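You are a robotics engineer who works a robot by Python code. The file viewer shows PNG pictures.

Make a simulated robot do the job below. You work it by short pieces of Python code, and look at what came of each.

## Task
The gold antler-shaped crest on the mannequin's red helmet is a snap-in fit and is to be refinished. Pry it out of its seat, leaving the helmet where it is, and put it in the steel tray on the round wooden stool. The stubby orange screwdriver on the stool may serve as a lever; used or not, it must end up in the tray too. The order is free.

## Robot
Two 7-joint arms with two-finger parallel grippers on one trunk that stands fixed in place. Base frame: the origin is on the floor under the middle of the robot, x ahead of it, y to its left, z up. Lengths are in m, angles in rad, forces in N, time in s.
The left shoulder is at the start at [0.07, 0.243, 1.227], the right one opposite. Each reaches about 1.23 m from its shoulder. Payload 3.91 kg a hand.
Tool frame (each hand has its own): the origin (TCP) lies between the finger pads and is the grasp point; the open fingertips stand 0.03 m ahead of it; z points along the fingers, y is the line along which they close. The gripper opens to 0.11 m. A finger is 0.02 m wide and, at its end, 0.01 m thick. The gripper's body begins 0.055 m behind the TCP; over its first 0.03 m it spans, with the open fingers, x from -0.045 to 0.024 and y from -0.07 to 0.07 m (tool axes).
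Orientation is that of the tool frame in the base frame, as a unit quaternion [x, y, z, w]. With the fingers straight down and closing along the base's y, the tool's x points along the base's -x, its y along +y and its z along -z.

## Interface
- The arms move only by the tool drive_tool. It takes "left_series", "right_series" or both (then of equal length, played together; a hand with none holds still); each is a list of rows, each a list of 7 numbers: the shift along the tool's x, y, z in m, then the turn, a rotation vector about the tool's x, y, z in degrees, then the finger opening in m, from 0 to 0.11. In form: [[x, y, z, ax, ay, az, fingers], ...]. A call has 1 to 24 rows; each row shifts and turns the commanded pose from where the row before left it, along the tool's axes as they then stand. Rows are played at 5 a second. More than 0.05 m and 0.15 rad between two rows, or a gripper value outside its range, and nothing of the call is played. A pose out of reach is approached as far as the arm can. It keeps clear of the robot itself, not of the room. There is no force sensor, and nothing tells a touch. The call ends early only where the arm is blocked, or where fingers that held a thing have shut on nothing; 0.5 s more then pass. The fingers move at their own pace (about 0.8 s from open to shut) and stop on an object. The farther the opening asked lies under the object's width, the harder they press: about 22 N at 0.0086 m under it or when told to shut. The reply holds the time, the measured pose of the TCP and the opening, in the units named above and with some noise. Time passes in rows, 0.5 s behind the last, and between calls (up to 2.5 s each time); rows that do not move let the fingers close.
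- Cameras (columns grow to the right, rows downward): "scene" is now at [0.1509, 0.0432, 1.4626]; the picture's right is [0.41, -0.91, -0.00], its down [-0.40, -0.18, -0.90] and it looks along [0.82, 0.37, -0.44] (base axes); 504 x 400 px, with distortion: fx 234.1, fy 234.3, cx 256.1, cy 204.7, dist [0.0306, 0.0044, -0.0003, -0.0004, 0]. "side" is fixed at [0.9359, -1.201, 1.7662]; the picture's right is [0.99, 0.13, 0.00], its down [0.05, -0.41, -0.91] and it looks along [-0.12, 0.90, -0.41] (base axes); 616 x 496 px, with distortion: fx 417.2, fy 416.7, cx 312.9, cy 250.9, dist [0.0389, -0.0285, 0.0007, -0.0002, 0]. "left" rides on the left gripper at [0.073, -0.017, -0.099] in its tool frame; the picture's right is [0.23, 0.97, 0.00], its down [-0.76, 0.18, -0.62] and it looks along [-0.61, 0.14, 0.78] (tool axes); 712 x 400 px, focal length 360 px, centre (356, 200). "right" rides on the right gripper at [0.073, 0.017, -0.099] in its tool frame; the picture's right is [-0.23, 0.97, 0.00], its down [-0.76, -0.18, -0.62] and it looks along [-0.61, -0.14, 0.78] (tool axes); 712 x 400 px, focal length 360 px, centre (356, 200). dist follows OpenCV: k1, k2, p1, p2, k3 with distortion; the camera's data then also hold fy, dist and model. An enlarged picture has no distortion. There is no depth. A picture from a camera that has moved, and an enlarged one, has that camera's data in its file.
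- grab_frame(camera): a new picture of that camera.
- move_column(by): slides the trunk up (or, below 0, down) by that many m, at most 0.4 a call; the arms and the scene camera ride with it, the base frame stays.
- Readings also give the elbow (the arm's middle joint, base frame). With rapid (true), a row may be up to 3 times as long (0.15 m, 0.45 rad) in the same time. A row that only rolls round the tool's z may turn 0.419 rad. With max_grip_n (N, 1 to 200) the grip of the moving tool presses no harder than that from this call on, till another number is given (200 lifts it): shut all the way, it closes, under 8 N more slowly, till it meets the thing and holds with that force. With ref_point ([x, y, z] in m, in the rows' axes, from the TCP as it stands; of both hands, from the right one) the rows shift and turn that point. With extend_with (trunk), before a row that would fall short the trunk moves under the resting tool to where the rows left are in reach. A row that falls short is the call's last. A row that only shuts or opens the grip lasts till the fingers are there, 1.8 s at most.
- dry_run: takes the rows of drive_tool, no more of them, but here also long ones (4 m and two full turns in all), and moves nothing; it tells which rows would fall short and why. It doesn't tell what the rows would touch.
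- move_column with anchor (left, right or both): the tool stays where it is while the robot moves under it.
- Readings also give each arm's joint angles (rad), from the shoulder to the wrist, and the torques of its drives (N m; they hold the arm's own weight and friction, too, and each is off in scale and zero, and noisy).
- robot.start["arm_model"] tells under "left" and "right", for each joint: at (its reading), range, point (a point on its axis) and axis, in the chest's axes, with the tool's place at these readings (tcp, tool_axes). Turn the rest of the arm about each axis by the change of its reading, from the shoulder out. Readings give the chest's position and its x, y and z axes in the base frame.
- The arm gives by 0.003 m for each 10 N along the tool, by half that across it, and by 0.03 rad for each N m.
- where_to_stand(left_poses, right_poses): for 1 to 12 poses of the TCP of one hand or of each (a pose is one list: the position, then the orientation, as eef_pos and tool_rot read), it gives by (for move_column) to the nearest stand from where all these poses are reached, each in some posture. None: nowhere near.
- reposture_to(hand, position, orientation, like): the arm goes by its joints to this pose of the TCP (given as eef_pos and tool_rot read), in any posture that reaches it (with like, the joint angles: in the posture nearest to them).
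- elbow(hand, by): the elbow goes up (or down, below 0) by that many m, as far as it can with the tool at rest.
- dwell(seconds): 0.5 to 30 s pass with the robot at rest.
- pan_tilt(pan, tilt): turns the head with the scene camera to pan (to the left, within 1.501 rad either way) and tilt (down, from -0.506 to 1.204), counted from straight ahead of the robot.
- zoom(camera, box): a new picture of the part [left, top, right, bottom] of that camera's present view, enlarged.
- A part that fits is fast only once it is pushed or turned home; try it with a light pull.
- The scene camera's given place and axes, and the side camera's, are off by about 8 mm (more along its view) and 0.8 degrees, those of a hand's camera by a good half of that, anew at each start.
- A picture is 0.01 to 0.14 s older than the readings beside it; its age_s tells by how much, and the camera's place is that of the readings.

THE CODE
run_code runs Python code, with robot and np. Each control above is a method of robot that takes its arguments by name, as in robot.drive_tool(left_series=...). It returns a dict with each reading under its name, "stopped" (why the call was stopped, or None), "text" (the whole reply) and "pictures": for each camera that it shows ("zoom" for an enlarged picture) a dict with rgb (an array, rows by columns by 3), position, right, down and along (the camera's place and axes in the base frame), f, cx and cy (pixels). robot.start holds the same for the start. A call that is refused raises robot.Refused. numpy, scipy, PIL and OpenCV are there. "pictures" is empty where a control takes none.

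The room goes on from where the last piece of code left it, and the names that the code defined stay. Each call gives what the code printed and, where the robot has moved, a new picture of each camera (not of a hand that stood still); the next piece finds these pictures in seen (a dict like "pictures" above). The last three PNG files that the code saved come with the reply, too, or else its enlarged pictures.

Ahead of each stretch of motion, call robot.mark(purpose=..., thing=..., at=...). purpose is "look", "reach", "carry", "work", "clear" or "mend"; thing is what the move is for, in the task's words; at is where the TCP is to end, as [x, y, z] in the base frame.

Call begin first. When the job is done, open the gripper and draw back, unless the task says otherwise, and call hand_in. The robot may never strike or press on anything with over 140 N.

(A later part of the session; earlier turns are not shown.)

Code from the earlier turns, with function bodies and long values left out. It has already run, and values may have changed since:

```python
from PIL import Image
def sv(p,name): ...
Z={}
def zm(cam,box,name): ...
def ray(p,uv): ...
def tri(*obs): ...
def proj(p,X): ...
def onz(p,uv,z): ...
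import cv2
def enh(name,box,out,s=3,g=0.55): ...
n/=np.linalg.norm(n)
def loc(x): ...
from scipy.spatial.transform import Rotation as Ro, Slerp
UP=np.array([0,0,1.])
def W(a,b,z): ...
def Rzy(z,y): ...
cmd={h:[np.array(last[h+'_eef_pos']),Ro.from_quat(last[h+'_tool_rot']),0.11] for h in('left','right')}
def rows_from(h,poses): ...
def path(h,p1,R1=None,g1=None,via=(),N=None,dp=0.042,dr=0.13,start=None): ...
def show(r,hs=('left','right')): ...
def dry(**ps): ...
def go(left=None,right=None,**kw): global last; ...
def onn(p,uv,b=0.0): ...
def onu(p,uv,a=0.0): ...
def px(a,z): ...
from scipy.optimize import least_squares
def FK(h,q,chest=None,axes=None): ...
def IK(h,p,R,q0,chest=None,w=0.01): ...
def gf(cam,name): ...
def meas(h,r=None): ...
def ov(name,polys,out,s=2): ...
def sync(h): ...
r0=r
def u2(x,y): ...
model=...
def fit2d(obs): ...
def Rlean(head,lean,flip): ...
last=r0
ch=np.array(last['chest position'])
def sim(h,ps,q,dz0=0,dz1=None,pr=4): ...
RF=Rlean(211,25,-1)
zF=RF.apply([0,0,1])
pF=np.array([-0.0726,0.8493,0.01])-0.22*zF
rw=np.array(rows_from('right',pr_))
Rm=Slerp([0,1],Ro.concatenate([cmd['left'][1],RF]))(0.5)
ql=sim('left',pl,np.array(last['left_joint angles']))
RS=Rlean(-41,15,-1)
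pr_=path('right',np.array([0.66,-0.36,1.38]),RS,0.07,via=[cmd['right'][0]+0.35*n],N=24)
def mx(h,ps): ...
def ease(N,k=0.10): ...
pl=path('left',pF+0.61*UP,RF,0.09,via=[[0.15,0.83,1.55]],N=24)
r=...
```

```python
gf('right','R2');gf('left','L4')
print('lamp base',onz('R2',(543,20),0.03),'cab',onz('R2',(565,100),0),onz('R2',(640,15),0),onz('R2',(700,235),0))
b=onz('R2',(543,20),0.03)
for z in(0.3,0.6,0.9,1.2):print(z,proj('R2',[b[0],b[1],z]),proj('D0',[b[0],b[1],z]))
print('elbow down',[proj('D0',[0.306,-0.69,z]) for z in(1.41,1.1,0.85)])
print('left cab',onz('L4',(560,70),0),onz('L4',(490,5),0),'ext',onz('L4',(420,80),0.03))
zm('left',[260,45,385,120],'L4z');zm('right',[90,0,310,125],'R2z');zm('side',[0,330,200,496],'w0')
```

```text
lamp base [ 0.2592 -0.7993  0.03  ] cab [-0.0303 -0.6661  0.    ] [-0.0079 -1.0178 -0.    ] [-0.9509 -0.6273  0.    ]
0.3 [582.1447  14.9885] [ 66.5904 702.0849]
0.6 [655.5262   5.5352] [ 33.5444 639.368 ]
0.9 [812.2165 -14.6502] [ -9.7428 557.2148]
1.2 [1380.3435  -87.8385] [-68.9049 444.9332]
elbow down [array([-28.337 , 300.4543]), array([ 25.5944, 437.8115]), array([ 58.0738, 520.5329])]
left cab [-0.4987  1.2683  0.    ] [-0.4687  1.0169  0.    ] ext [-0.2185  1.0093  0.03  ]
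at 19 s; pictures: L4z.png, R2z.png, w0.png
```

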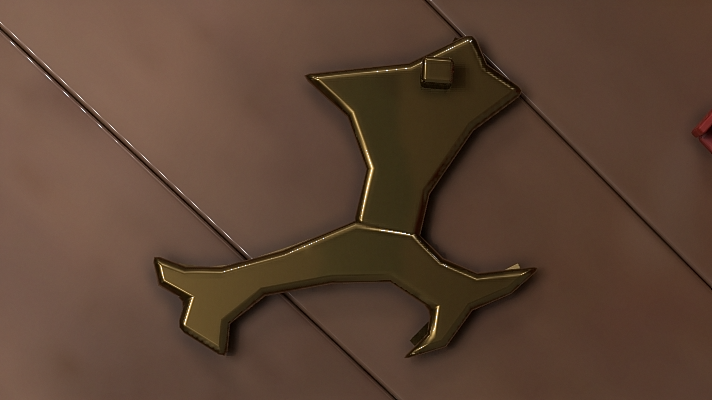

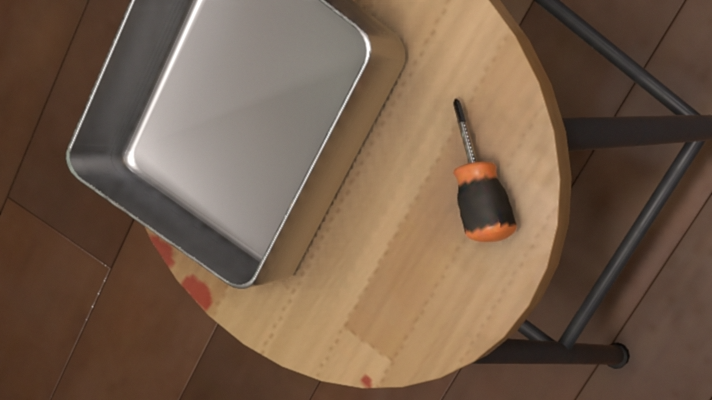

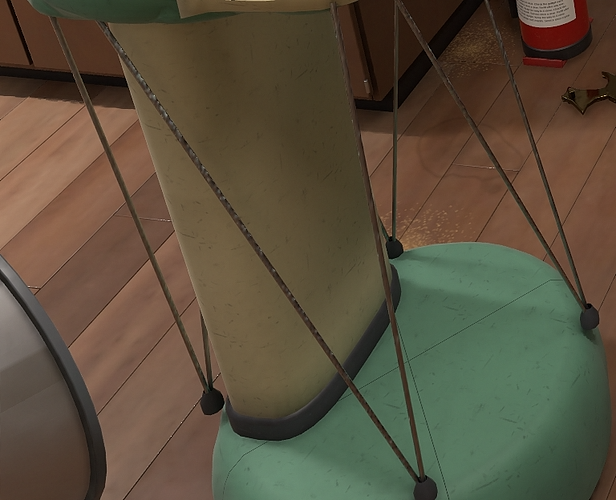

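```python
rim=[(0,255),(30,292),(60,342),(85,395),(101,445),(105,490)]
for y in(-0.85,-0.8,-0.75,-0.7,-0.65,-0.6,-0.55):
    o_=[ray(Z['w0'],q) for q in(rim[0],rim[3],rim[5])];print(y,[(o+d*(y-o[1])/d[1]).round(2) for o,d in o_])
q=np.array(last['right_joint angles']);p,R,_,_=FK('right',q)
for q1 in(2.4,2.6,2.8,2.93):
    f=lambda x:np.r_[FK('right',x)[0]-p,0.3*(FK('right',x)[1]*R.inv()).as_rotvec(),x[0]-q1]
    q=least_squares(f,q).x;e=FK('right',q)[2][3];print(q.round(2),e,proj('D0',e-0.55*UP),proj('D0',e-0.3*UP))
ob=dict(BL=(306,76),BB=(472,37),BR=(522,93),Rlow=(537,268),Rtop=(407,356),Ltop=(226,354),Llow=(156,258))
print(fit2d({k:onz('L4z',v,0.012) for k,v in ob.items()}))
zm('right',[480,0,712,130],'R2y');zm('side',[0,390,100,496],'w1')
```

```text
-0.85 [array([ 0.48, -0.85,  1.35]), array([ 0.5 , -0.85,  1.27]), array([ 0.49, -0.85,  1.2 ])]
-0.8 [array([ 0.42, -0.8 ,  1.29]), array([ 0.43, -0.8 ,  1.2 ]), array([ 0.42, -0.8 ,  1.12])]
-0.75 [array([ 0.35, -0.75,  1.23]), array([ 0.37, -0.75,  1.13]), array([ 0.36, -0.75,  1.04])]
-0.7 [array([ 0.29, -0.7 ,  1.17]), array([ 0.31, -0.7 ,  1.06]), array([ 0.29, -0.7 ,  0.96])]
-0.65 [array([ 0.22, -0.65,  1.11]), array([ 0.25, -0.65,  0.98]), array([ 0.23, -0.65,  0.88])]
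-0.6 [array([ 0.16, -0.6 ,  1.05]), array([ 0.18, -0.6 ,  0.91]), array([ 0.17, -0.6 ,  0.8 ])]
-0.55 [array([ 0.09, -0.55,  1.  ]), array([ 0.12, -0.55,  0.84]), array([ 0.1 , -0.55,  0.72])]
[ 2.4   1.03 -1.92  1.94  1.82 -1.77 -1.59] [ 0.2845 -0.6874  1.4476] [ 44.162  503.8227] [  9.2749 417.3995]
[ 2.6   0.97 -2.18  1.94  1.9  -1.64 -1.63] [ 0.2545 -0.6718  1.4999] [ 30.0473 479.0577] [ -6.8592 388.963 ]
[ 2.8   0.86 -2.47  1.94  2.01 -1.48 -1.69] [ 0.2178 -0.6359  1.5683] [ 18.0162 440.5141] [-20.0554 346.3906]
[ 2.93  0.71 -2.69  1.94  2.13 -1.31 -1.78] [ 0.1868 -0.5829  1.6317] [ 15.3254 398.9138] [-21.9186 302.4625]
(array([-0.0624,  0.8518]), np.float64(38.992215414108514), np.float64(0.988638435920415), np.float64(0.0009341272636799319))
at 19 s; pictures: R2y.png, w1.png
```

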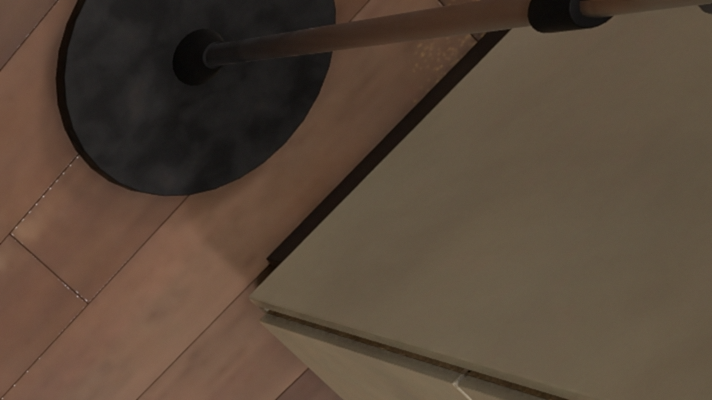

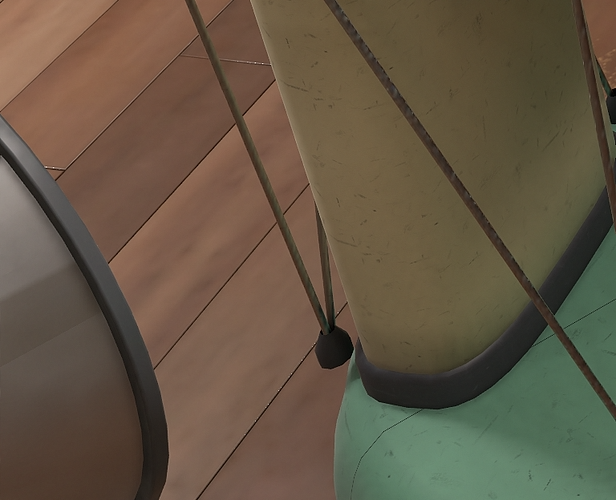

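```python
sync('right')
ps=path('right',np.array([0.88,-0.26,1.40]));r=dry(right=ps)
if 'every row' in r['text']:
    robot.mark(purpose='reach',thing='stubby orange screwdriver',at=[0.88,-0.26,1.40])
    r=go(right=ps)
    e=np.array(r['right_elbow']);print([proj('D0',e-d*UP) for d in(0.2,0.3,0.4,0.55)])
```

```text
every row is in reach
t 21.0 stopped None chest [0.0071, 0.0042, 1.2247]
right [ 0.8778 -0.2617  1.4011] err [-0.0022 -0.0017  0.0011] rot err [-0.0013 -0.001   0.0025] w 0.069 
  q [2.115, 0.649, -1.737, 1.396, 1.702, -1.77, -1.731] 
  tq [43.88, -11.22, 16.73, -8.6, 0.39, -0.05, -0.06] elbow [0.461, -0.5412, 1.4575]
[array([126.279 , 331.8433]), array([134.8212, 370.1874]), array([142.6156, 405.1749]), array([153.1067, 452.2673])]
at 21 s; pictures: scene, right, side
```

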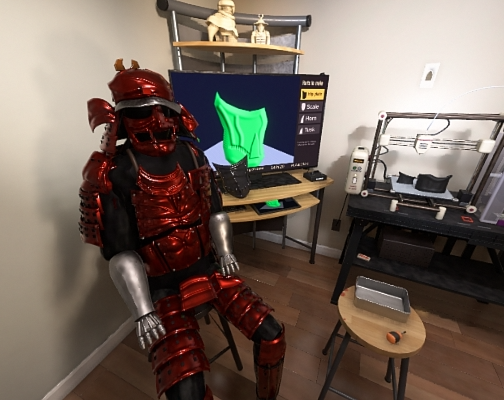

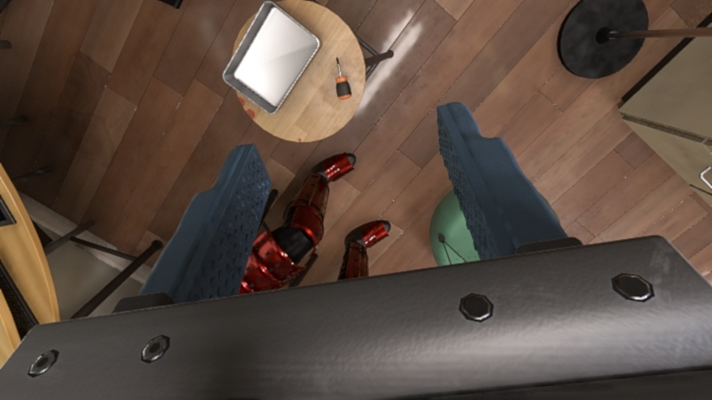

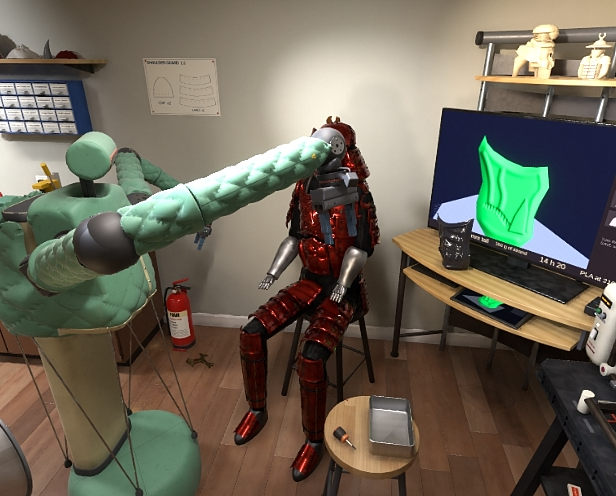

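```python
gf('right','R3');zm('right',[200,0,420,125],'R3z')
def col(by,**kw):
    global last
    r=robot.move_column(by=by,**kw);last=r
    for h in cmd:sync(h)
    show(r);print(r['trunk travel left (down, up)']);return r
robot.mark(purpose='mend',thing='gold antler-shaped crest, fallen to the floor',at=[-0.055,0.857,0.034])
r=col(-0.3)
```

```text
t 25.3 stopped None chest [0.0045, 0.0034, 0.9258]
left [0.0076 0.901  0.5213] err [0. 0. 0.] rot err [ 0.0027 -0.005  -0.0024] w 0.091 
  q [1.204, 2.225, -1.979, 1.726, 1.698, -1.278, -0.054] 
  tq [-14.29, 17.81, 13.22, -2.13, -0.11, -0.41, -0.05] elbow [-0.218, 0.692, 1.0234]
right [ 0.8789 -0.2621  1.1006] err [0. 0. 0.] rot err [-0.0027 -0.0047  0.0027] w 0.069 
  q [2.114, 0.648, -1.735, 1.393, 1.698, -1.768, -1.73] 
  tq [43.58, -11.21, 16.11, -8.74, 0.37, -0.07, -0.09] elbow [0.4633, -0.5385, 1.1556]
[-0.372, 0.568]
at 25 s; pictures: scene, right, left, side, R3z.png
```

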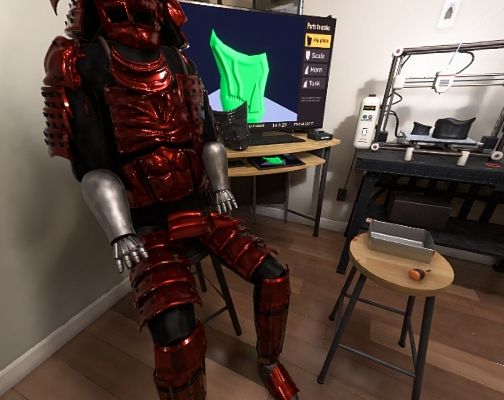

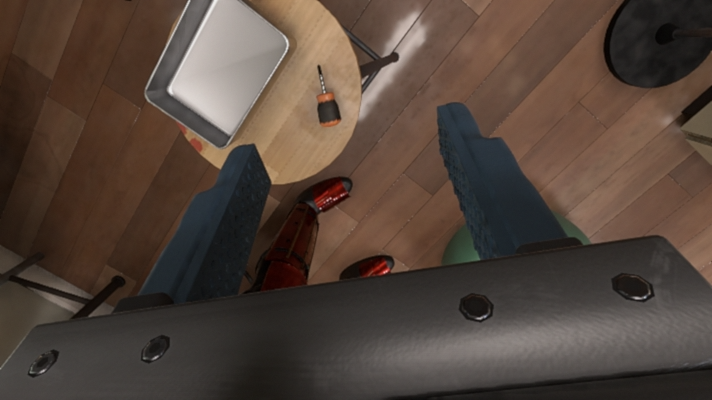

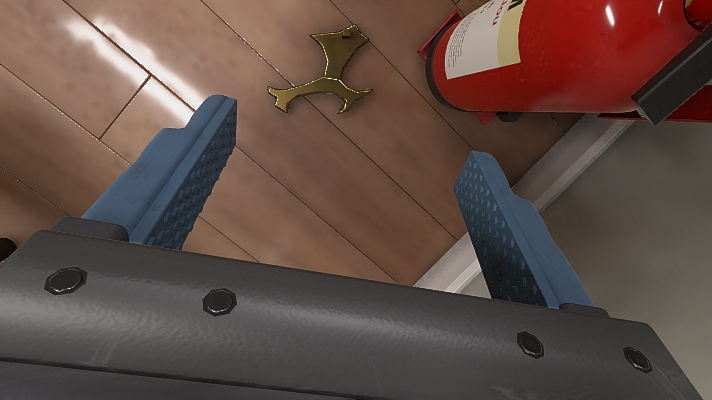

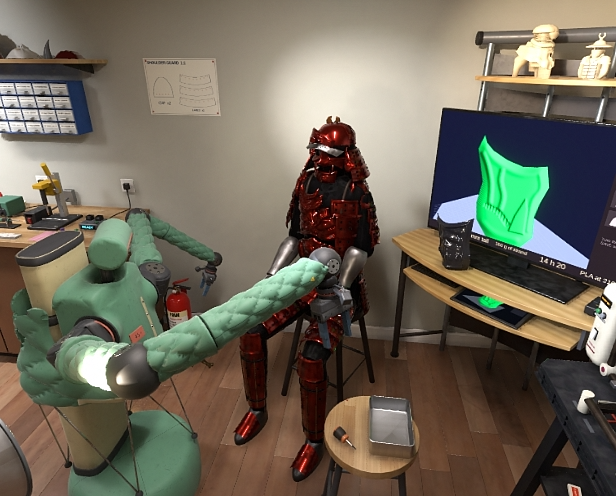

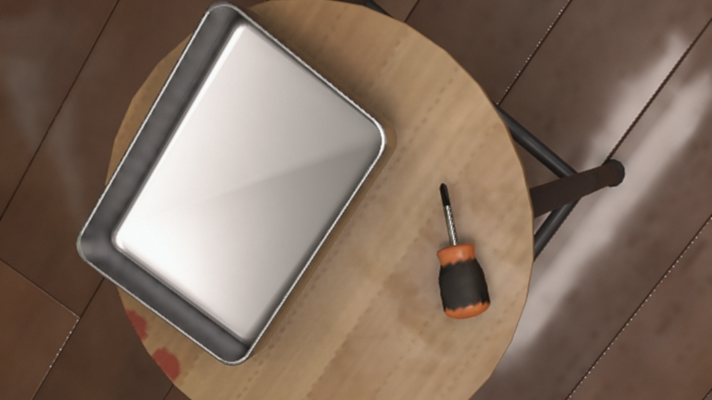

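```python
print('counter',onz('D0',(130,209),0.9),onz('D0',(90,248),0.9))
gf('right','R4');zm('right',[120,0,400,160],'R4z');gf('scene','S1');zm('scene',[340,205,465,305],'S1z');zm('left',[240,15,410,120],'L5z')
r=col(-0.25)
gf('left','L6');gf('right','R5');gf('scene','S2');zm('scene',[345,140,490,255],'S2z');sv(Z['L5z'],'L5z.png');sv(Z['S1z'],'S1z.png')
```

```text
counter [-0.5651  1.1867  0.9   ] [-0.4426  0.5789  0.9   ]
t 29.0 stopped None chest [0.0023, 0.0015, 0.6773]
left [0.007  0.8998 0.2701] err [0. 0. 0.] rot err [ 0.0039 -0.0022 -0.0024] w 0.091 
  q [1.208, 2.224, -1.983, 1.723, 1.696, -1.279, -0.052] 
  tq [-15.39, 16.81, 14.86, -3.33, -0.12, -0.69, -0.04] elbow [-0.2168, 0.6917, 0.7737]
right [ 0.8759 -0.2613  0.849 ] err [0. 0. 0.] rot err [-0.0027 -0.0047  0.0027] w 0.069 
  q [2.112, 0.646, -1.738, 1.393, 1.7, -1.766, -1.73] 
  tq [44.04, -11.45, 16.39, -8.84, 0.45, -0.18, -0.16] elbow [0.4604, -0.5394, 0.9073]
[-0.122, 0.818]
at 29 s; pictures: scene, right, left, side, S2z.png, L5z.png, S1z.png
```

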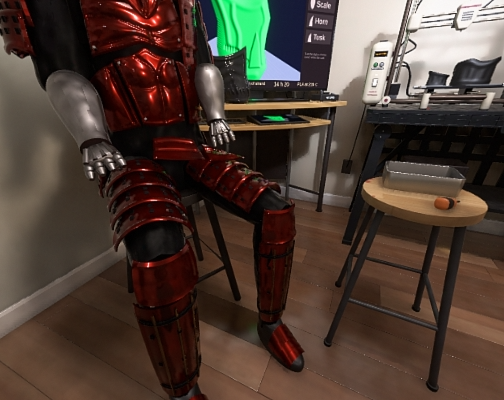

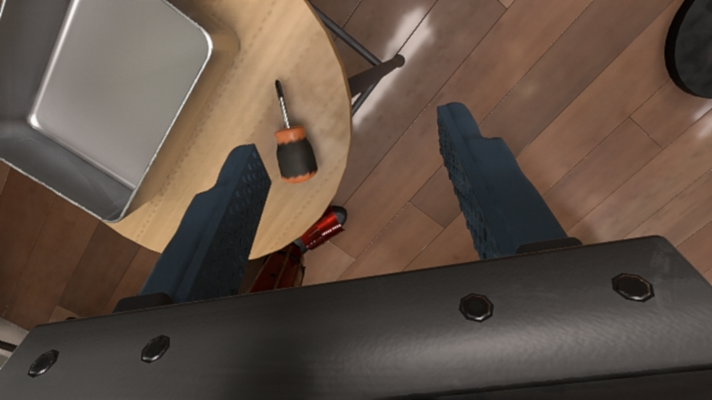

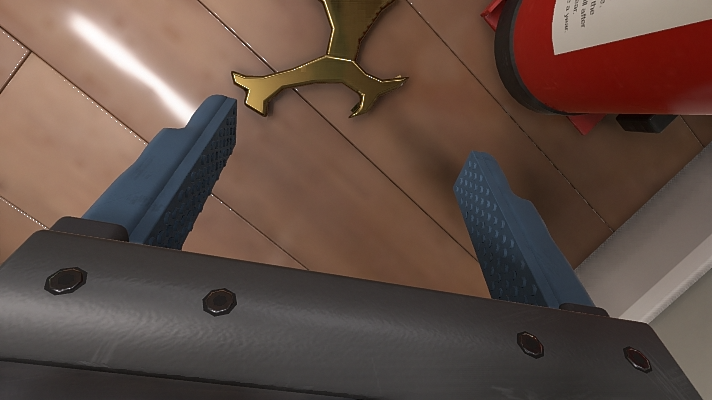

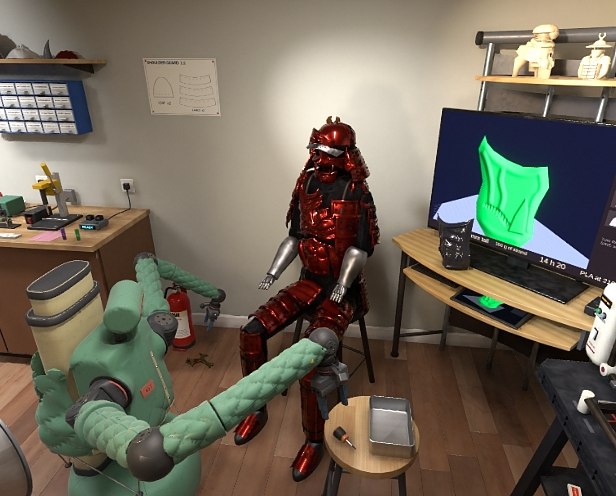

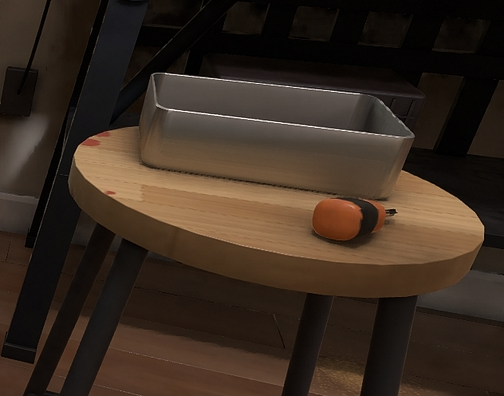

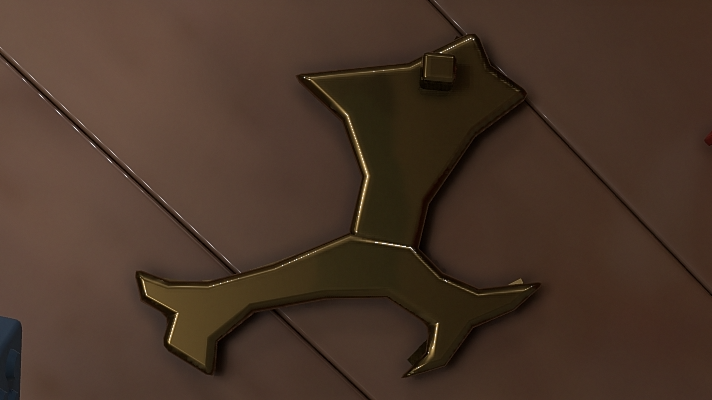

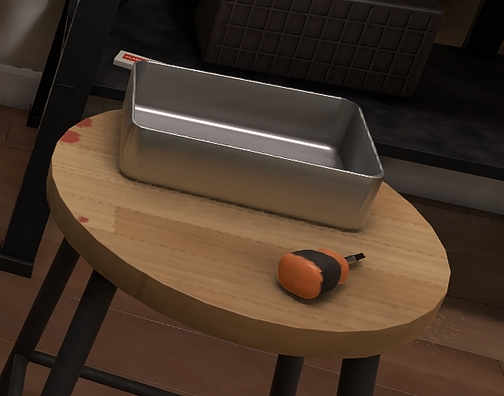

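```python
ob=dict(BL=(297,76),BB=(476,34),BR=(527,95),Rlow=(541,284),Rtop=(403,376),Ltop=(214,373),Llow=(137,271))
print(fit2d({k:onz('L5z',v,0.012) for k,v in ob.items()}))
for q in((355,234),(417,247),(365,176),(430,203)):print(onz('L5z',q,0.012))
zm('left',[220,0,434,120],'L6z')
ob=dict(Rlow=(409,78),Rtop=(349,117),Ltop=(266,114),Llow=(232,71))
print(fit2d({k:onz('L6',v,0.012) for k,v in ob.items()}))
for h,nm in(('left','L6'),('right','R5')):
    p,R=meas(h);w=last[h+'_gripper_width']/2
    print(h,[proj(nm,p+R.apply([x,s*w,0.03])).round(1) for s in(-1,1) for x in(.01,-.01)])
zm('left',[180,70,520,260],'L6f')
```

```text
(array([-0.0633,  0.8497]), np.float64(38.91214279178257), np.float64(0.9867221804645167), np.float64(0.001067443658637146))
[-0.0468  0.8446  0.012 ]
[-0.0612  0.8677  0.012 ]
[-0.0673  0.832   0.012 ]
[-0.0784  0.8596  0.012 ]
(array([-0.0652,  0.8501]), np.float64(38.34672537203998), np.float64(0.981295489803231), np.float64(0.0015560418807361032))
left [array([242.7, 100.4]), array([241., 146.]), array([469.1, 148.7]), array([450.3, 187. ])]
right [array([270.8, 145.9]), array([287.5, 184.5]), array([441.3, 110.1]), array([445.2, 154.1])]
at 29 s; pictures: L6z.png, L6f.png
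```

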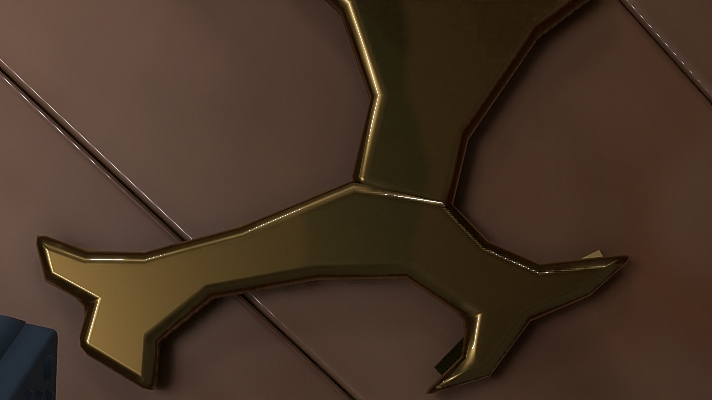

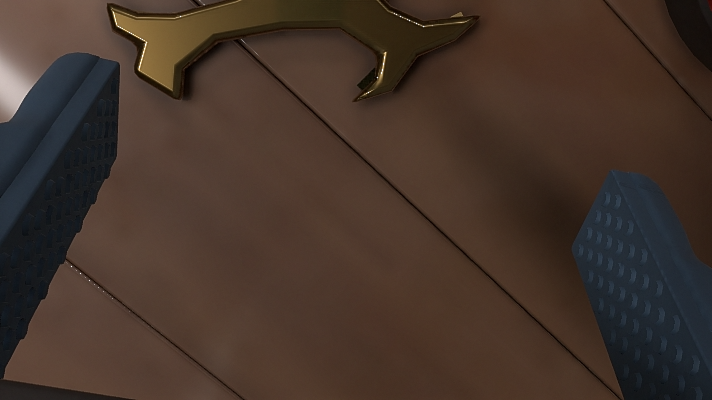

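```python
RF=Rlean(209,25,-1);zF=RF.apply([0,0,1]);hF=np.array([np.cos(np.radians(209)),np.sin(np.radians(209)),0])
S=np.array([-0.0648,0.8505,0.0])
tip=S+0.007*hF+0.0065*UP;pG=tip-0.03*zF;print(pG)
pre=pG-0.035*zF
ps=path('left',pre,RF,0.085,via=[pre-0.1*zF]);r=dry(left=ps+[(pG,RF,0.085)])
if 'every row' in r['text']:
    r=go(left=ps);gf('left','L7');zm('side',[160,310,240,375],'x0')
```

```text
[-0.0598  0.8533  0.0337]
every row is in reach
t 31.5 stopped None chest [0.0032, 0.0021, 0.6802]
left [-0.0453  0.8619  0.0654] err [ 0.0016  0.0015 -0.    ] rot err [-0.0001  0.001  -0.0009] w 0.0851 
  q [1.445, 2.035, -2.539, 1.562, 1.662, -0.923, -0.047] 
  tq [-13.55, 6.68, 8.79, -3.06, -0.01, -0.55, -0.03] elbow [-0.1567, 0.736, 0.6791]
at 31 s; pictures: scene, left, side, x0.png
```

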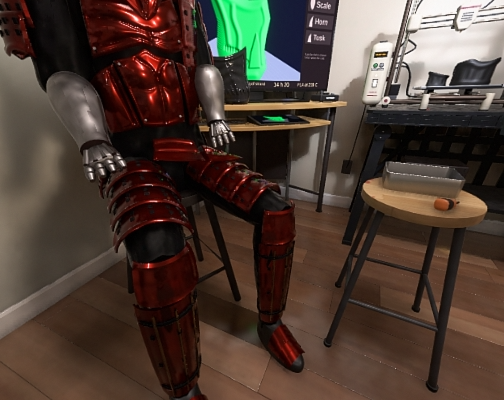

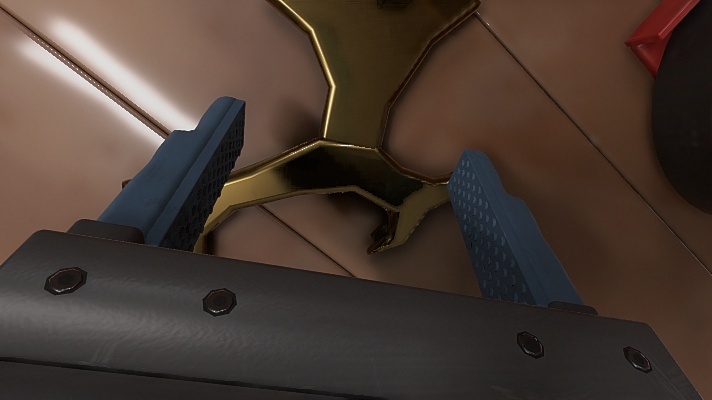

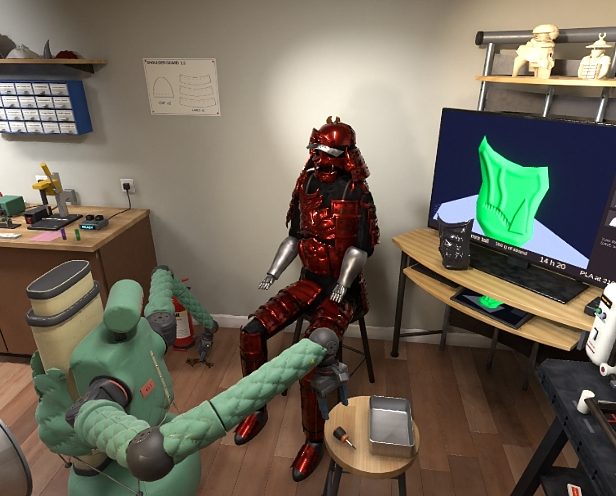

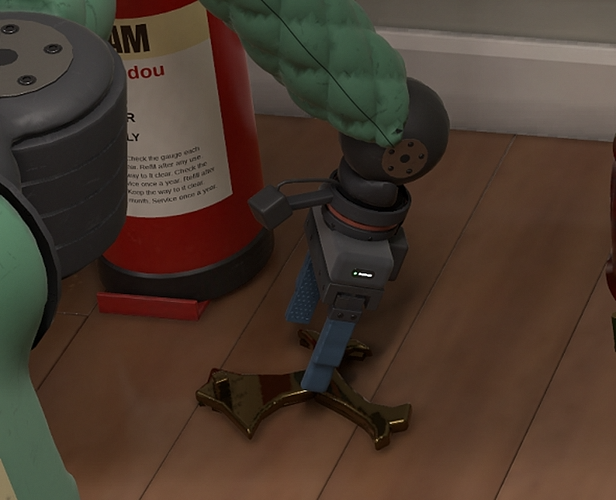

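```python
for a,b in(((322,139),(358,183)),((381,149),(448,204)),((331,88),(377,96)),((391,106),(466,135))):
    print(onz('L7',a,0.012),tri(('L7',a),('L6z',b)))
def tipbox(p,R,w):return [([p+R.apply([x,s*(w/2+y),0.03]) for x,y in((-.01,0),(.01,0),(.01,.01),(-.01,.01))],(255,0,255)) for s in(1,-1)]
ov('L7',tipbox(pG,RF,0.085)+tipbox(pG,RF,0.031),'l7.png')
```

```text
[-0.0485  0.846   0.012 ] (array([-0.0483,  0.8451,  0.0159]), [0.0008, 0.0008])
[-0.0633  0.8707  0.012 ] (array([-0.0619,  0.8682,  0.0214]), [0.0012, 0.0012])
[-0.0691  0.8343  0.012 ] (array([-0.068 ,  0.8341,  0.0237]), [0.0005, 0.0005])
[-0.0815  0.8609  0.012 ] (array([-0.0791,  0.8591,  0.0217]), [0.0011, 0.0011])
at 31 s; pictures: l7.png
```

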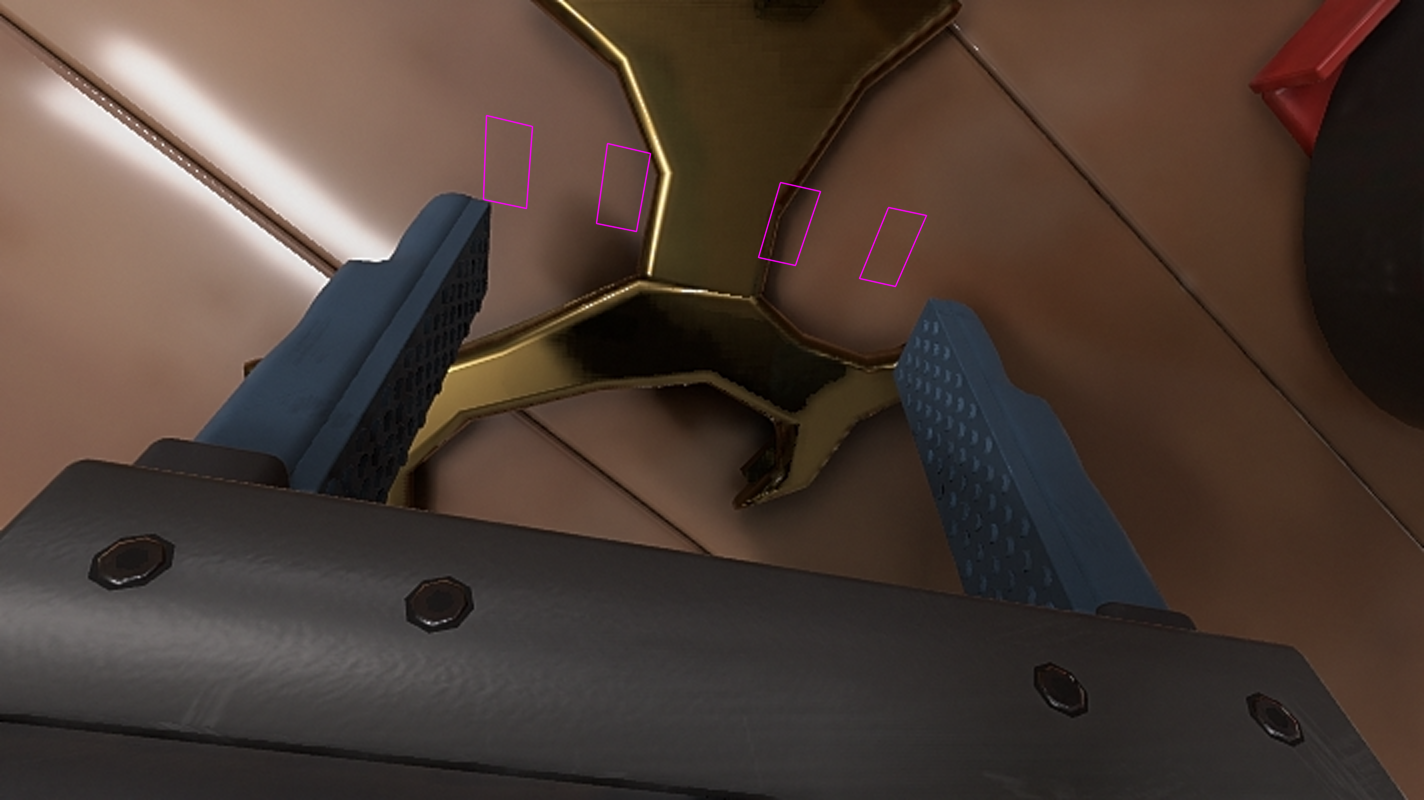

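```python
sync('left');yF=RF.apply([0,1,0]);pG=pG+0.002*yF-0.001*hF
r=go(left=path('left',pG,N=5));gf('left','L8');zm('side',[168,330,230,380],'x1')
```

```text
t 33.0 stopped None chest [0.004, 0.0018, 0.6798]
left [-0.0598  0.8554  0.0333] err [ 0.0001 -0.0001 -0.0004] rot err [-0.0001  0.001  -0.0009] w 0.0851 
  q [1.066, 1.768, -2.548, 1.517, 2.075, -0.579, -0.194] 
  tq [-6.16, 24.71, 0.54, -4.04, 0.05, -0.58, -0.02] elbow [-0.0209, 0.7758, 0.6948]
at 33 s; pictures: scene, left, side, x1.png
```

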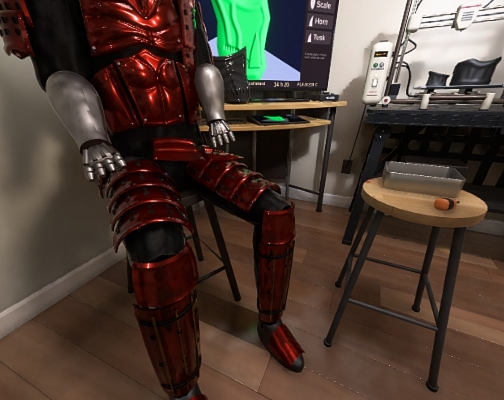

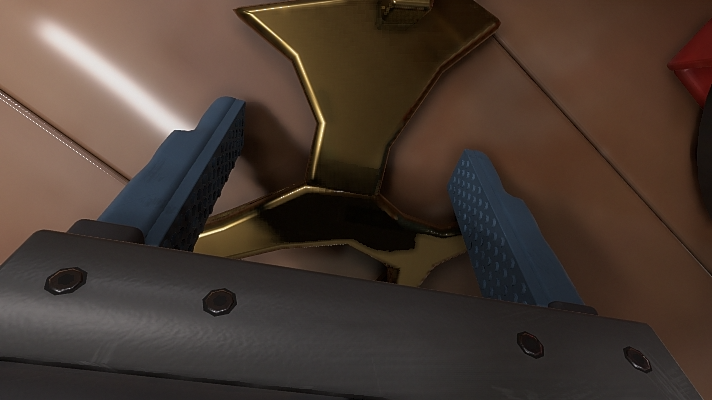

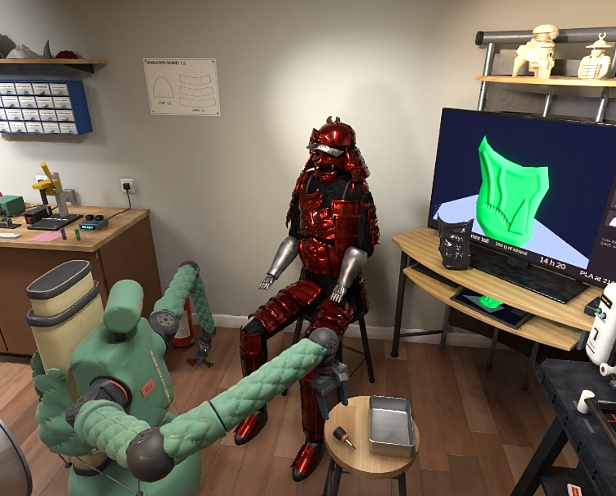

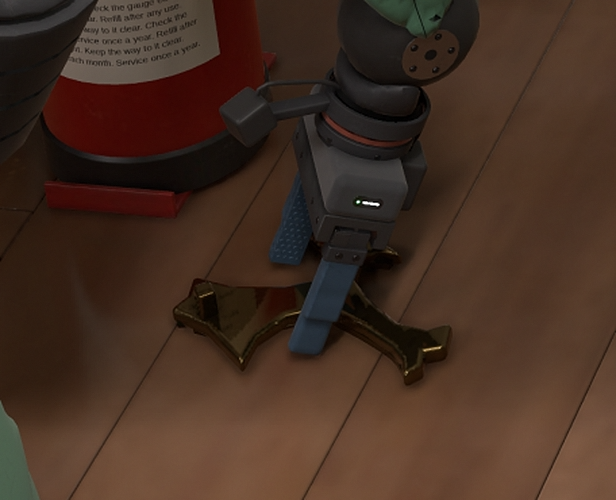

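```python
p=cmd['left'][0]
ps=[(p-0.001*hF*(i+1)/7,RF,g) for i,g in enumerate((0.074,0.063,0.053,0.044,0.036,0.028,0.018))]
ps.append((ps[-1][0],RF,0.0))
r=go(left=ps);gf('left','L9');zm('side',[168,330,230,380],'x2')
```

```text
t 36.0 stopped None chest [0.0039, 0.0018, 0.6801]
left [-0.058   0.8547  0.0341] err [ 0.0011 -0.0013  0.0004] rot err [-0.001   0.0028 -0.0029] w 0.0557 
  q [0.843, 1.719, -2.396, 1.517, 2.197, -0.529, -0.262] 
  tq [-4.44, 34.29, -0.92, -3.71, -0.16, -0.56, 0.01] elbow [0.0118, 0.7823, 0.6975]
at 36 s; pictures: scene, left, side, x2.png
```

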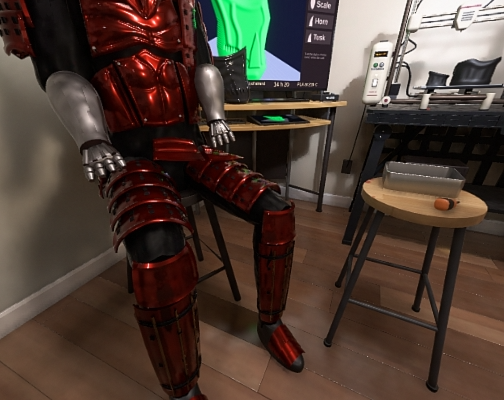

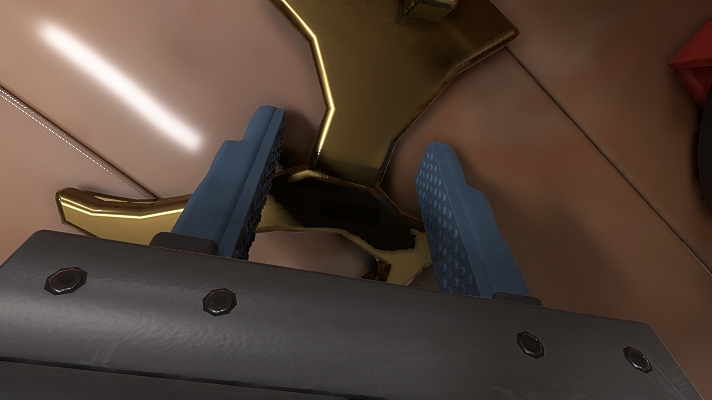

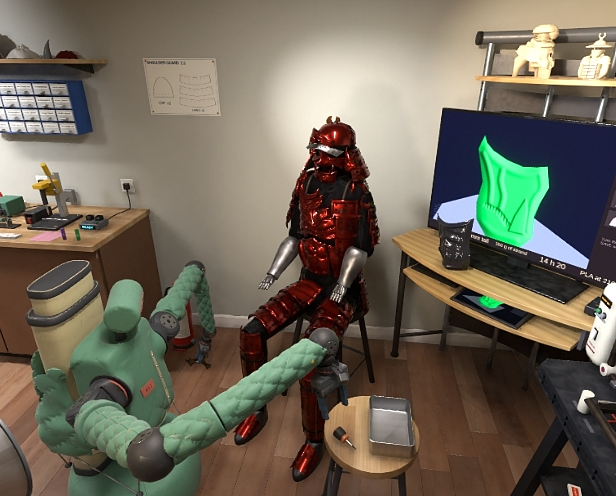

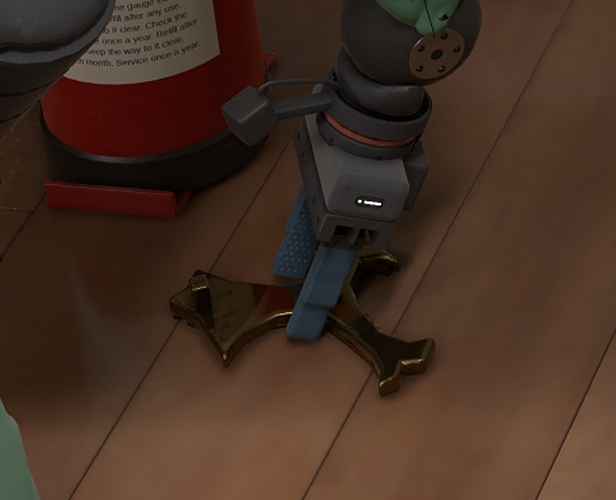

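```python
zm('left',[200,60,500,240],'y0')
sync('left');p=cmd['left'][0]
r=go(left=path('left',p+0.035*UP,N=5));gf('left','L10');zm('left',[200,60,500,240],'y1');zm('side',[168,330,230,380],'x3')
```

```text
t 37.6 stopped stopped in row 5 (left hand): the held thing left the tool; the commanded pose is now the measured one chest [0.0038, 0.0017, 0.6801]
left [-0.0589  0.856   0.0694] err [-0.0009  0.0013  0.0003] rot err [ 0.001  -0.0032 -0.0011] w 0.0185 
  q [0.665, 1.778, -2.203, 1.578, 2.176, -0.539, -0.253] 
  tq [-5.49, 39.39, -0.02, -4.54, -0.13, -0.59, 0.0] elbow [0.0015, 0.7797, 0.7329]
at 38 s; pictures: scene, left, side, y0.png, y1.png, x3.png
```

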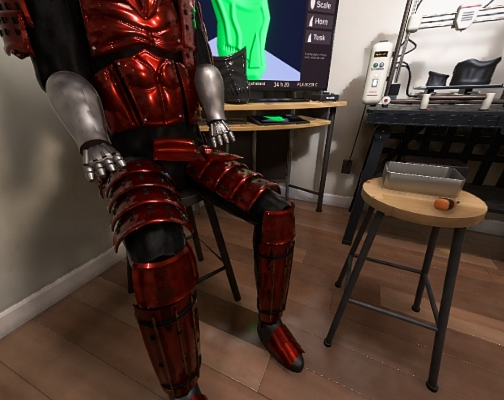

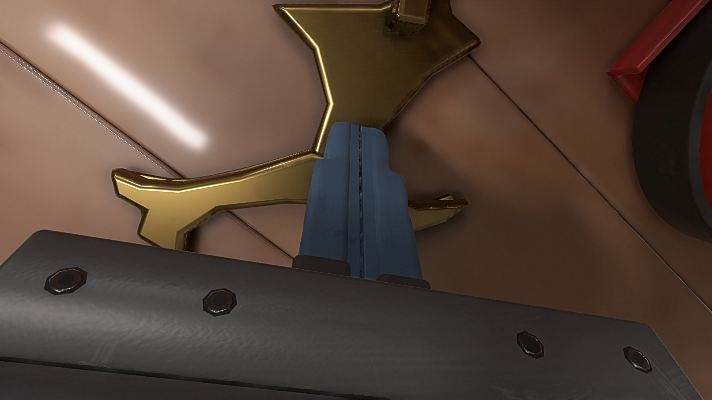

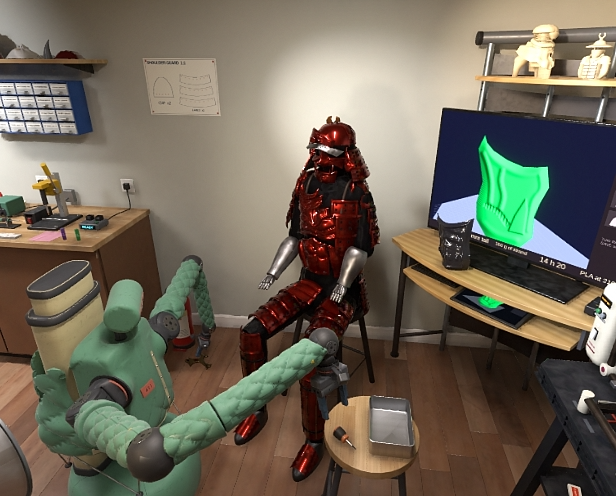

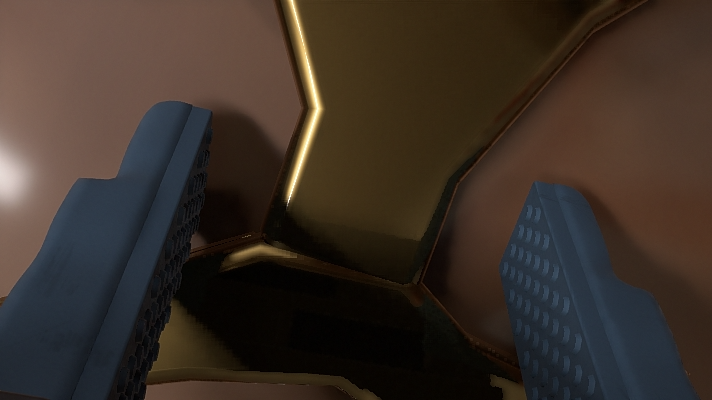

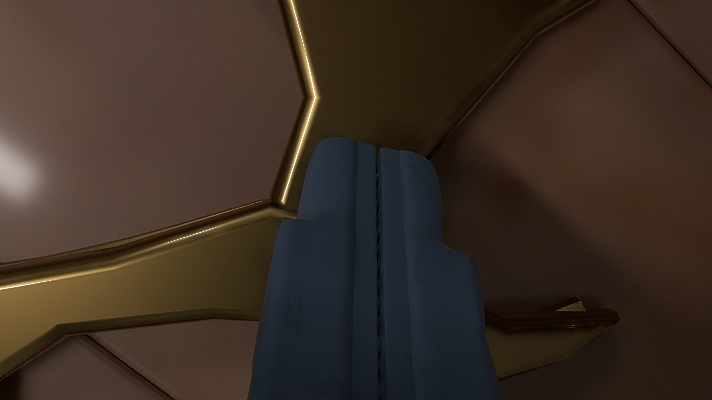

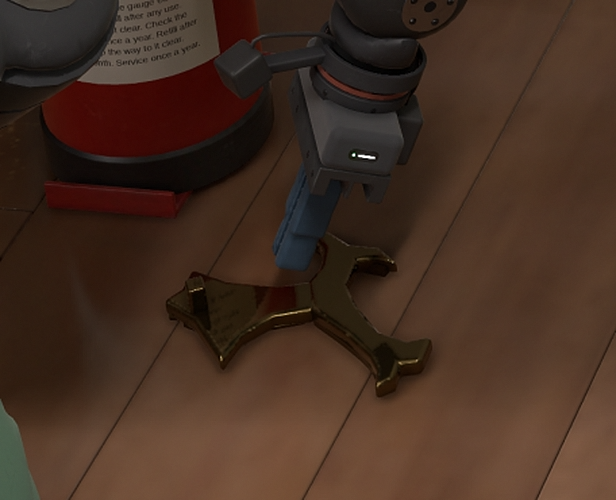

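```python
ZT=0.016
o5=[(297,76),(420,62),(422,54),(452,44),(476,33),(490,62),(527,93),(523,101),(476,134),(434,200),(419,247),(445,275),(478,290),(541,283),(525,303),(475,327),(445,366),(403,377),(425,345),(427,325),(389,298),(330,297),(257,313),(221,343),(214,376),(165,349),(167,317),(143,302),(136,270),(168,281),(215,278),(351,235),(361,177),(344,120)]
O5=np.array([onz('L5z',q,ZT) for q in o5])
ob=dict(BL=(297,76),BB=(476,34),BR=(527,95),Rlow=(541,284),Rtop=(403,376),Ltop=(214,373),Llow=(137,271),nL=(354,234),nR=(418,247),kL=(365,176),kR=(432,202),fL=(347,118),fR=(475,133))
F5={k:onz('L5z',v,ZT) for k,v in ob.items()}
t5,h5,s5,_=fit2d({k:F5[k] for k in model});print(t5,h5,s5)
def R2(a):a=np.radians(a);return np.array([[np.cos(a),-np.sin(a)],[np.sin(a),np.cos(a)]])
# crest frame (seen from its back): origin stem centre, +y crest-up, +x toward the long antler
CO=(O5[:,:2]-t5)@R2(h5-90);CF={k:(v[:2]-t5)@R2(h5-90) for k,v in F5.items()}
def pose2(name,obs,z=ZT):
    A=np.array([CF[k] for k in obs]);B=np.array([onz(name,v,z)[:2] for v in obs.values()])
    a=A-A.mean(0);b=B-B.mean(0);th=np.degrees(np.arctan2((a[:,0]*b[:,1]-a[:,1]*b[:,0]).sum(),(a*b).sum()))
    s=((a@R2(th).T)*b).sum()/(a*a).sum();t=B.mean(0)-s*R2(th)@A.mean(0);print(name,t,th+90,s,np.abs(s*A@R2(th).T+t-B).max());return t,th
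T8=pose2('L8',dict(BL=(234,10),BR=(499,25),nL=(309,184),nR=(380,195),kL=(319,123),kR=(389,147)))
T9=pose2('L9',dict(BR=(518,33),nL=(311,160),nR=(378,180),kL=(331,106),kR=(391,138),Llow=(57,193)))
T10=pose2('L10',dict(BL=(273,6),BR=(480,41),nL=(315,151),kL=(330,103),Llow=(113,171),Rlow=(468,202)))
def plotc(boxes,out='out.png'):
    img=np.full((800,1000,3),255,np.uint8)
    def px(q):return (int((q[0]+0.11)*4000),int((0.1-q[1])*4000))
    for a in np.arange(-0.1,0.141,0.02):cv2.line(img,px((a,.1)),px((a,-.1)),(220,220,220));cv2.putText(img,'%.2f'%a,px((a,-.098)),0,.4,(0,0,0))
    for z in np.arange(-0.08,0.1,0.02):cv2.line(img,px((-.11,z)),px((.14,z)),(220,220,220));cv2.putText(img,'%.2f'%z,px((-.11,z)),0,.4,(0,0,0))
    cv2.polylines(img,[np.array([px(q) for q in CO])],True,(0,0,0),2)
    for b,c_ in boxes:cv2.polylines(img,[np.array([px(q) for q in b])],True,c_,1)
    Image.fromarray(img).save(out)
bx=[]
for T,p,w,c_ in((T8,np.array([-0.0598,0.8554,0.0333]),0.0851,(0,160,0)),(T9,np.array([-0.058,0.8547,0.0341]),0.0557,(255,0,0))):
    for d in(0,0.008,0.016):
        for pts_,_ in tipbox(p-d*zF,RF,w+0.003):bx.append(((np.array(pts_)[:,:2]-T[0])@R2(T[1]),c_))
from scipy.spatial import ConvexHull
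for idx in(list(range(0,11))+[31,32,33],list(range(10,32))):
    Q=CO[idx];bx.append((Q[ConvexHull(Q).vertices],(0,0,255)))
plotc(bx)
M=cv2.moments((CO*1e4).astype(np.float32));print('area',M['m00']/1e8,'com',M['m10']/M['m00']/1e4,M['m01']/M['m00']/1e4)
```

```text
[-0.0629  0.8498] 38.91214279178258 0.980425293543875
L8 [-0.0663  0.8496] 38.55691183025577 0.9770553929567314 0.00116872324137407
L9 [-0.0703  0.8476] 32.21397123850833 0.9759564112623423 0.0018544957805734785
L10 [-0.072   0.8477] 32.154010371155444 0.9795745663080634 0.0007034962670640077
area 0.007995980434037 com 0.008108316612857477 0.0025431123226790347
at 38 s; pictures: out.png
```

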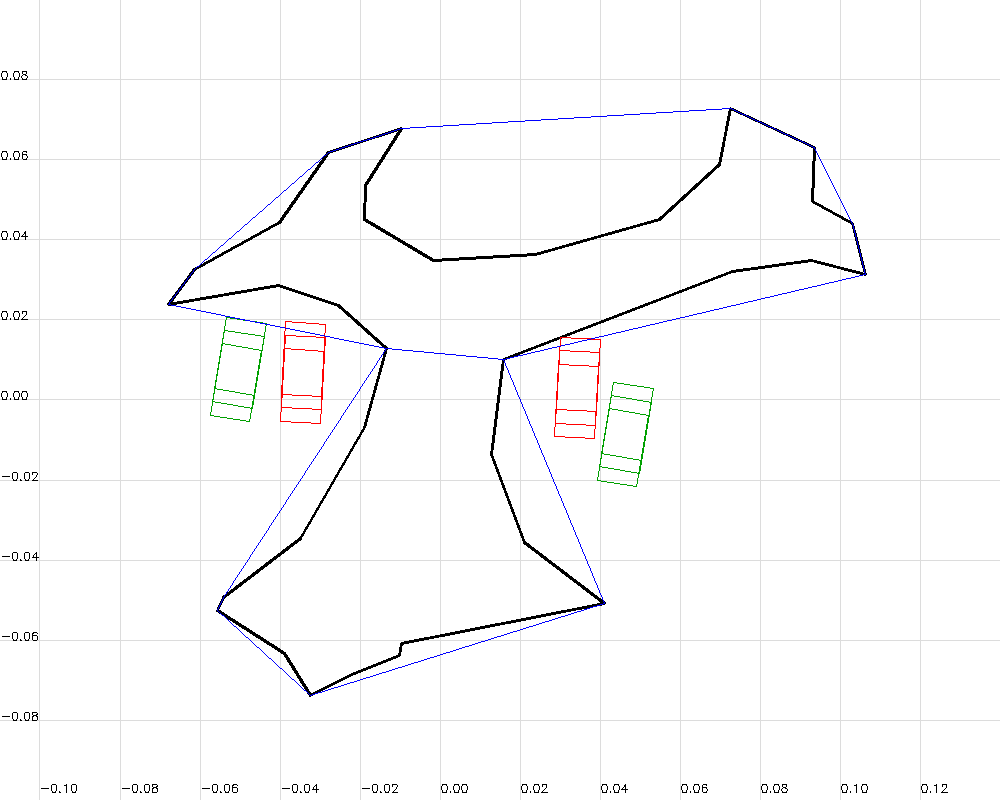

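```python
def resync(h):
    p,R=meas(h);cmd[h][0]=p;cmd[h][1]=R
resync('left');cmd['left'][2]=0.0
t_,th=T10
gc=np.array([0.033,0.042]);g2=t_+R2(th)@gc
RG=Rlean(th+8,0,-1);print(RG.as_matrix())
pG=np.array([*g2,0.0318]);print(pG)
a=path('left',pG+0.03*UP,RG,0.08,via=[pG+0.06*UP],dr=0.145)
a=[(p,R,max(g,0.014)) for p,R,g in a]
b=path('left',pG,start=a[-1],N=4)
print(len(a+b),mx('left',a+b));r=dry(left=a+b)
ch=np.array(last['chest position']);q=sim('left',a+b,np.array(last['left_joint angles']))
for tl in(5,8,11,14):
    RT=Ro.from_rotvec(np.radians(tl)*np.array([0,-1,0]))*Rlean(73+8,0,-1)
    print(tl,RT.apply([0,0,1]),robot.where_to_stand(left_poses=[[1.027,-0.115,z,*RT.as_quat()] for z in(0.66,0.74)])['text'])
```

```text
[[ 0.6448 -0.7643  0.    ]
 [-0.7643 -0.6448 -0.    ]
 [ 0.      0.     -1.    ]]
[-0.0189  0.8421  0.0318]
19 (np.float64(0.008730158730158734), np.float64(0.14292918741118862))
every row is in reach
    3 [-0.05  0.85  0.07] [ 0.68  1.8  -2.21  1.59  2.34 -0.5  -0.02] 0.0 elb [-0.01  0.78  0.74]
    7 [-0.03  0.85  0.08] [ 0.67  1.83 -2.2   1.63  2.55 -0.36  0.33] 0.0 elb [-0.02  0.77  0.75]
    11 [-0.02  0.84  0.07] [ 0.64  1.83 -2.2   1.69  2.79 -0.16  0.65] 0.0 elb [-0.02  0.77  0.75]
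    15 [-0.02  0.84  0.06] [ 0.71  1.81 -2.27  1.69  2.83 -0.06  0.85] 0.0 elb [-0.02  0.77  0.74]
    18 [-0.02  0.84  0.03] [ 0.84  1.78 -2.4   1.65  2.83 -0.06  0.85] 0.0 elb [-0.02  0.78  0.72]
5 [ 0.0872 -0.     -0.9962] by: None
8 [ 0.1392 -0.     -0.9903] by: None
11 [ 0.1908  0.     -0.9816] by: 0.2
14 [ 0.2419  0.     -0.9703] by: 0.1
at 38 s; pictures: scene, side
```

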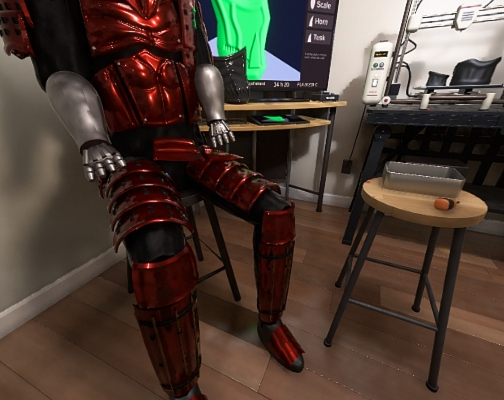

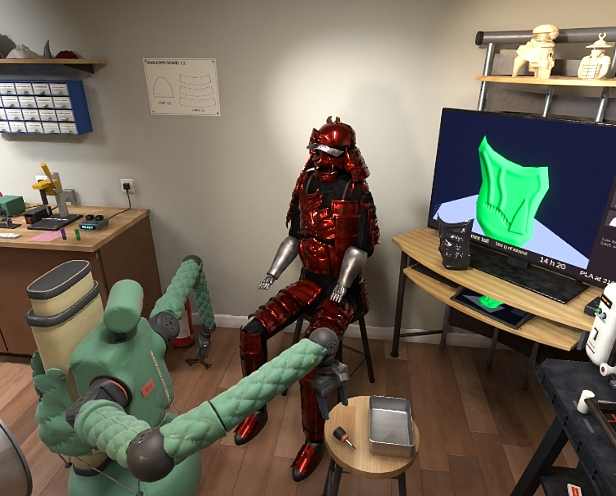

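```python
robot.mark(purpose='mend',thing='gold antler-shaped crest, fallen to the floor',at=list(map(float,pG)))
r=go(left=a+b);gf('left','L11');zm('side',[168,330,230,380],'x4')
p,R=meas('left');ov('L11',tipbox(p,R,0.08)+[([np.r_[t_+R2(th)@q,ZT] for q in CO],(0,255,0))],'l11.png');sv(Z['x4'],'x4.png')
```

```text
t 42.0 stopped None chest [0.0036, 0.0017, 0.68]
left [-0.0186  0.8426  0.0324] err [0.0003 0.0005 0.0006] rot err [-0.0036  0.0017  0.0008] w 0.0811 
  q [0.904, 1.805, -2.447, 1.656, 2.571, -0.07, 1.089] 
  tq [-7.06, 30.95, 0.02, -2.19, -0.08, 0.02, -0.08] elbow [-0.0275, 0.7748, 0.7238]
at 42 s; pictures: scene, left, side, l11.png, x4.png
```

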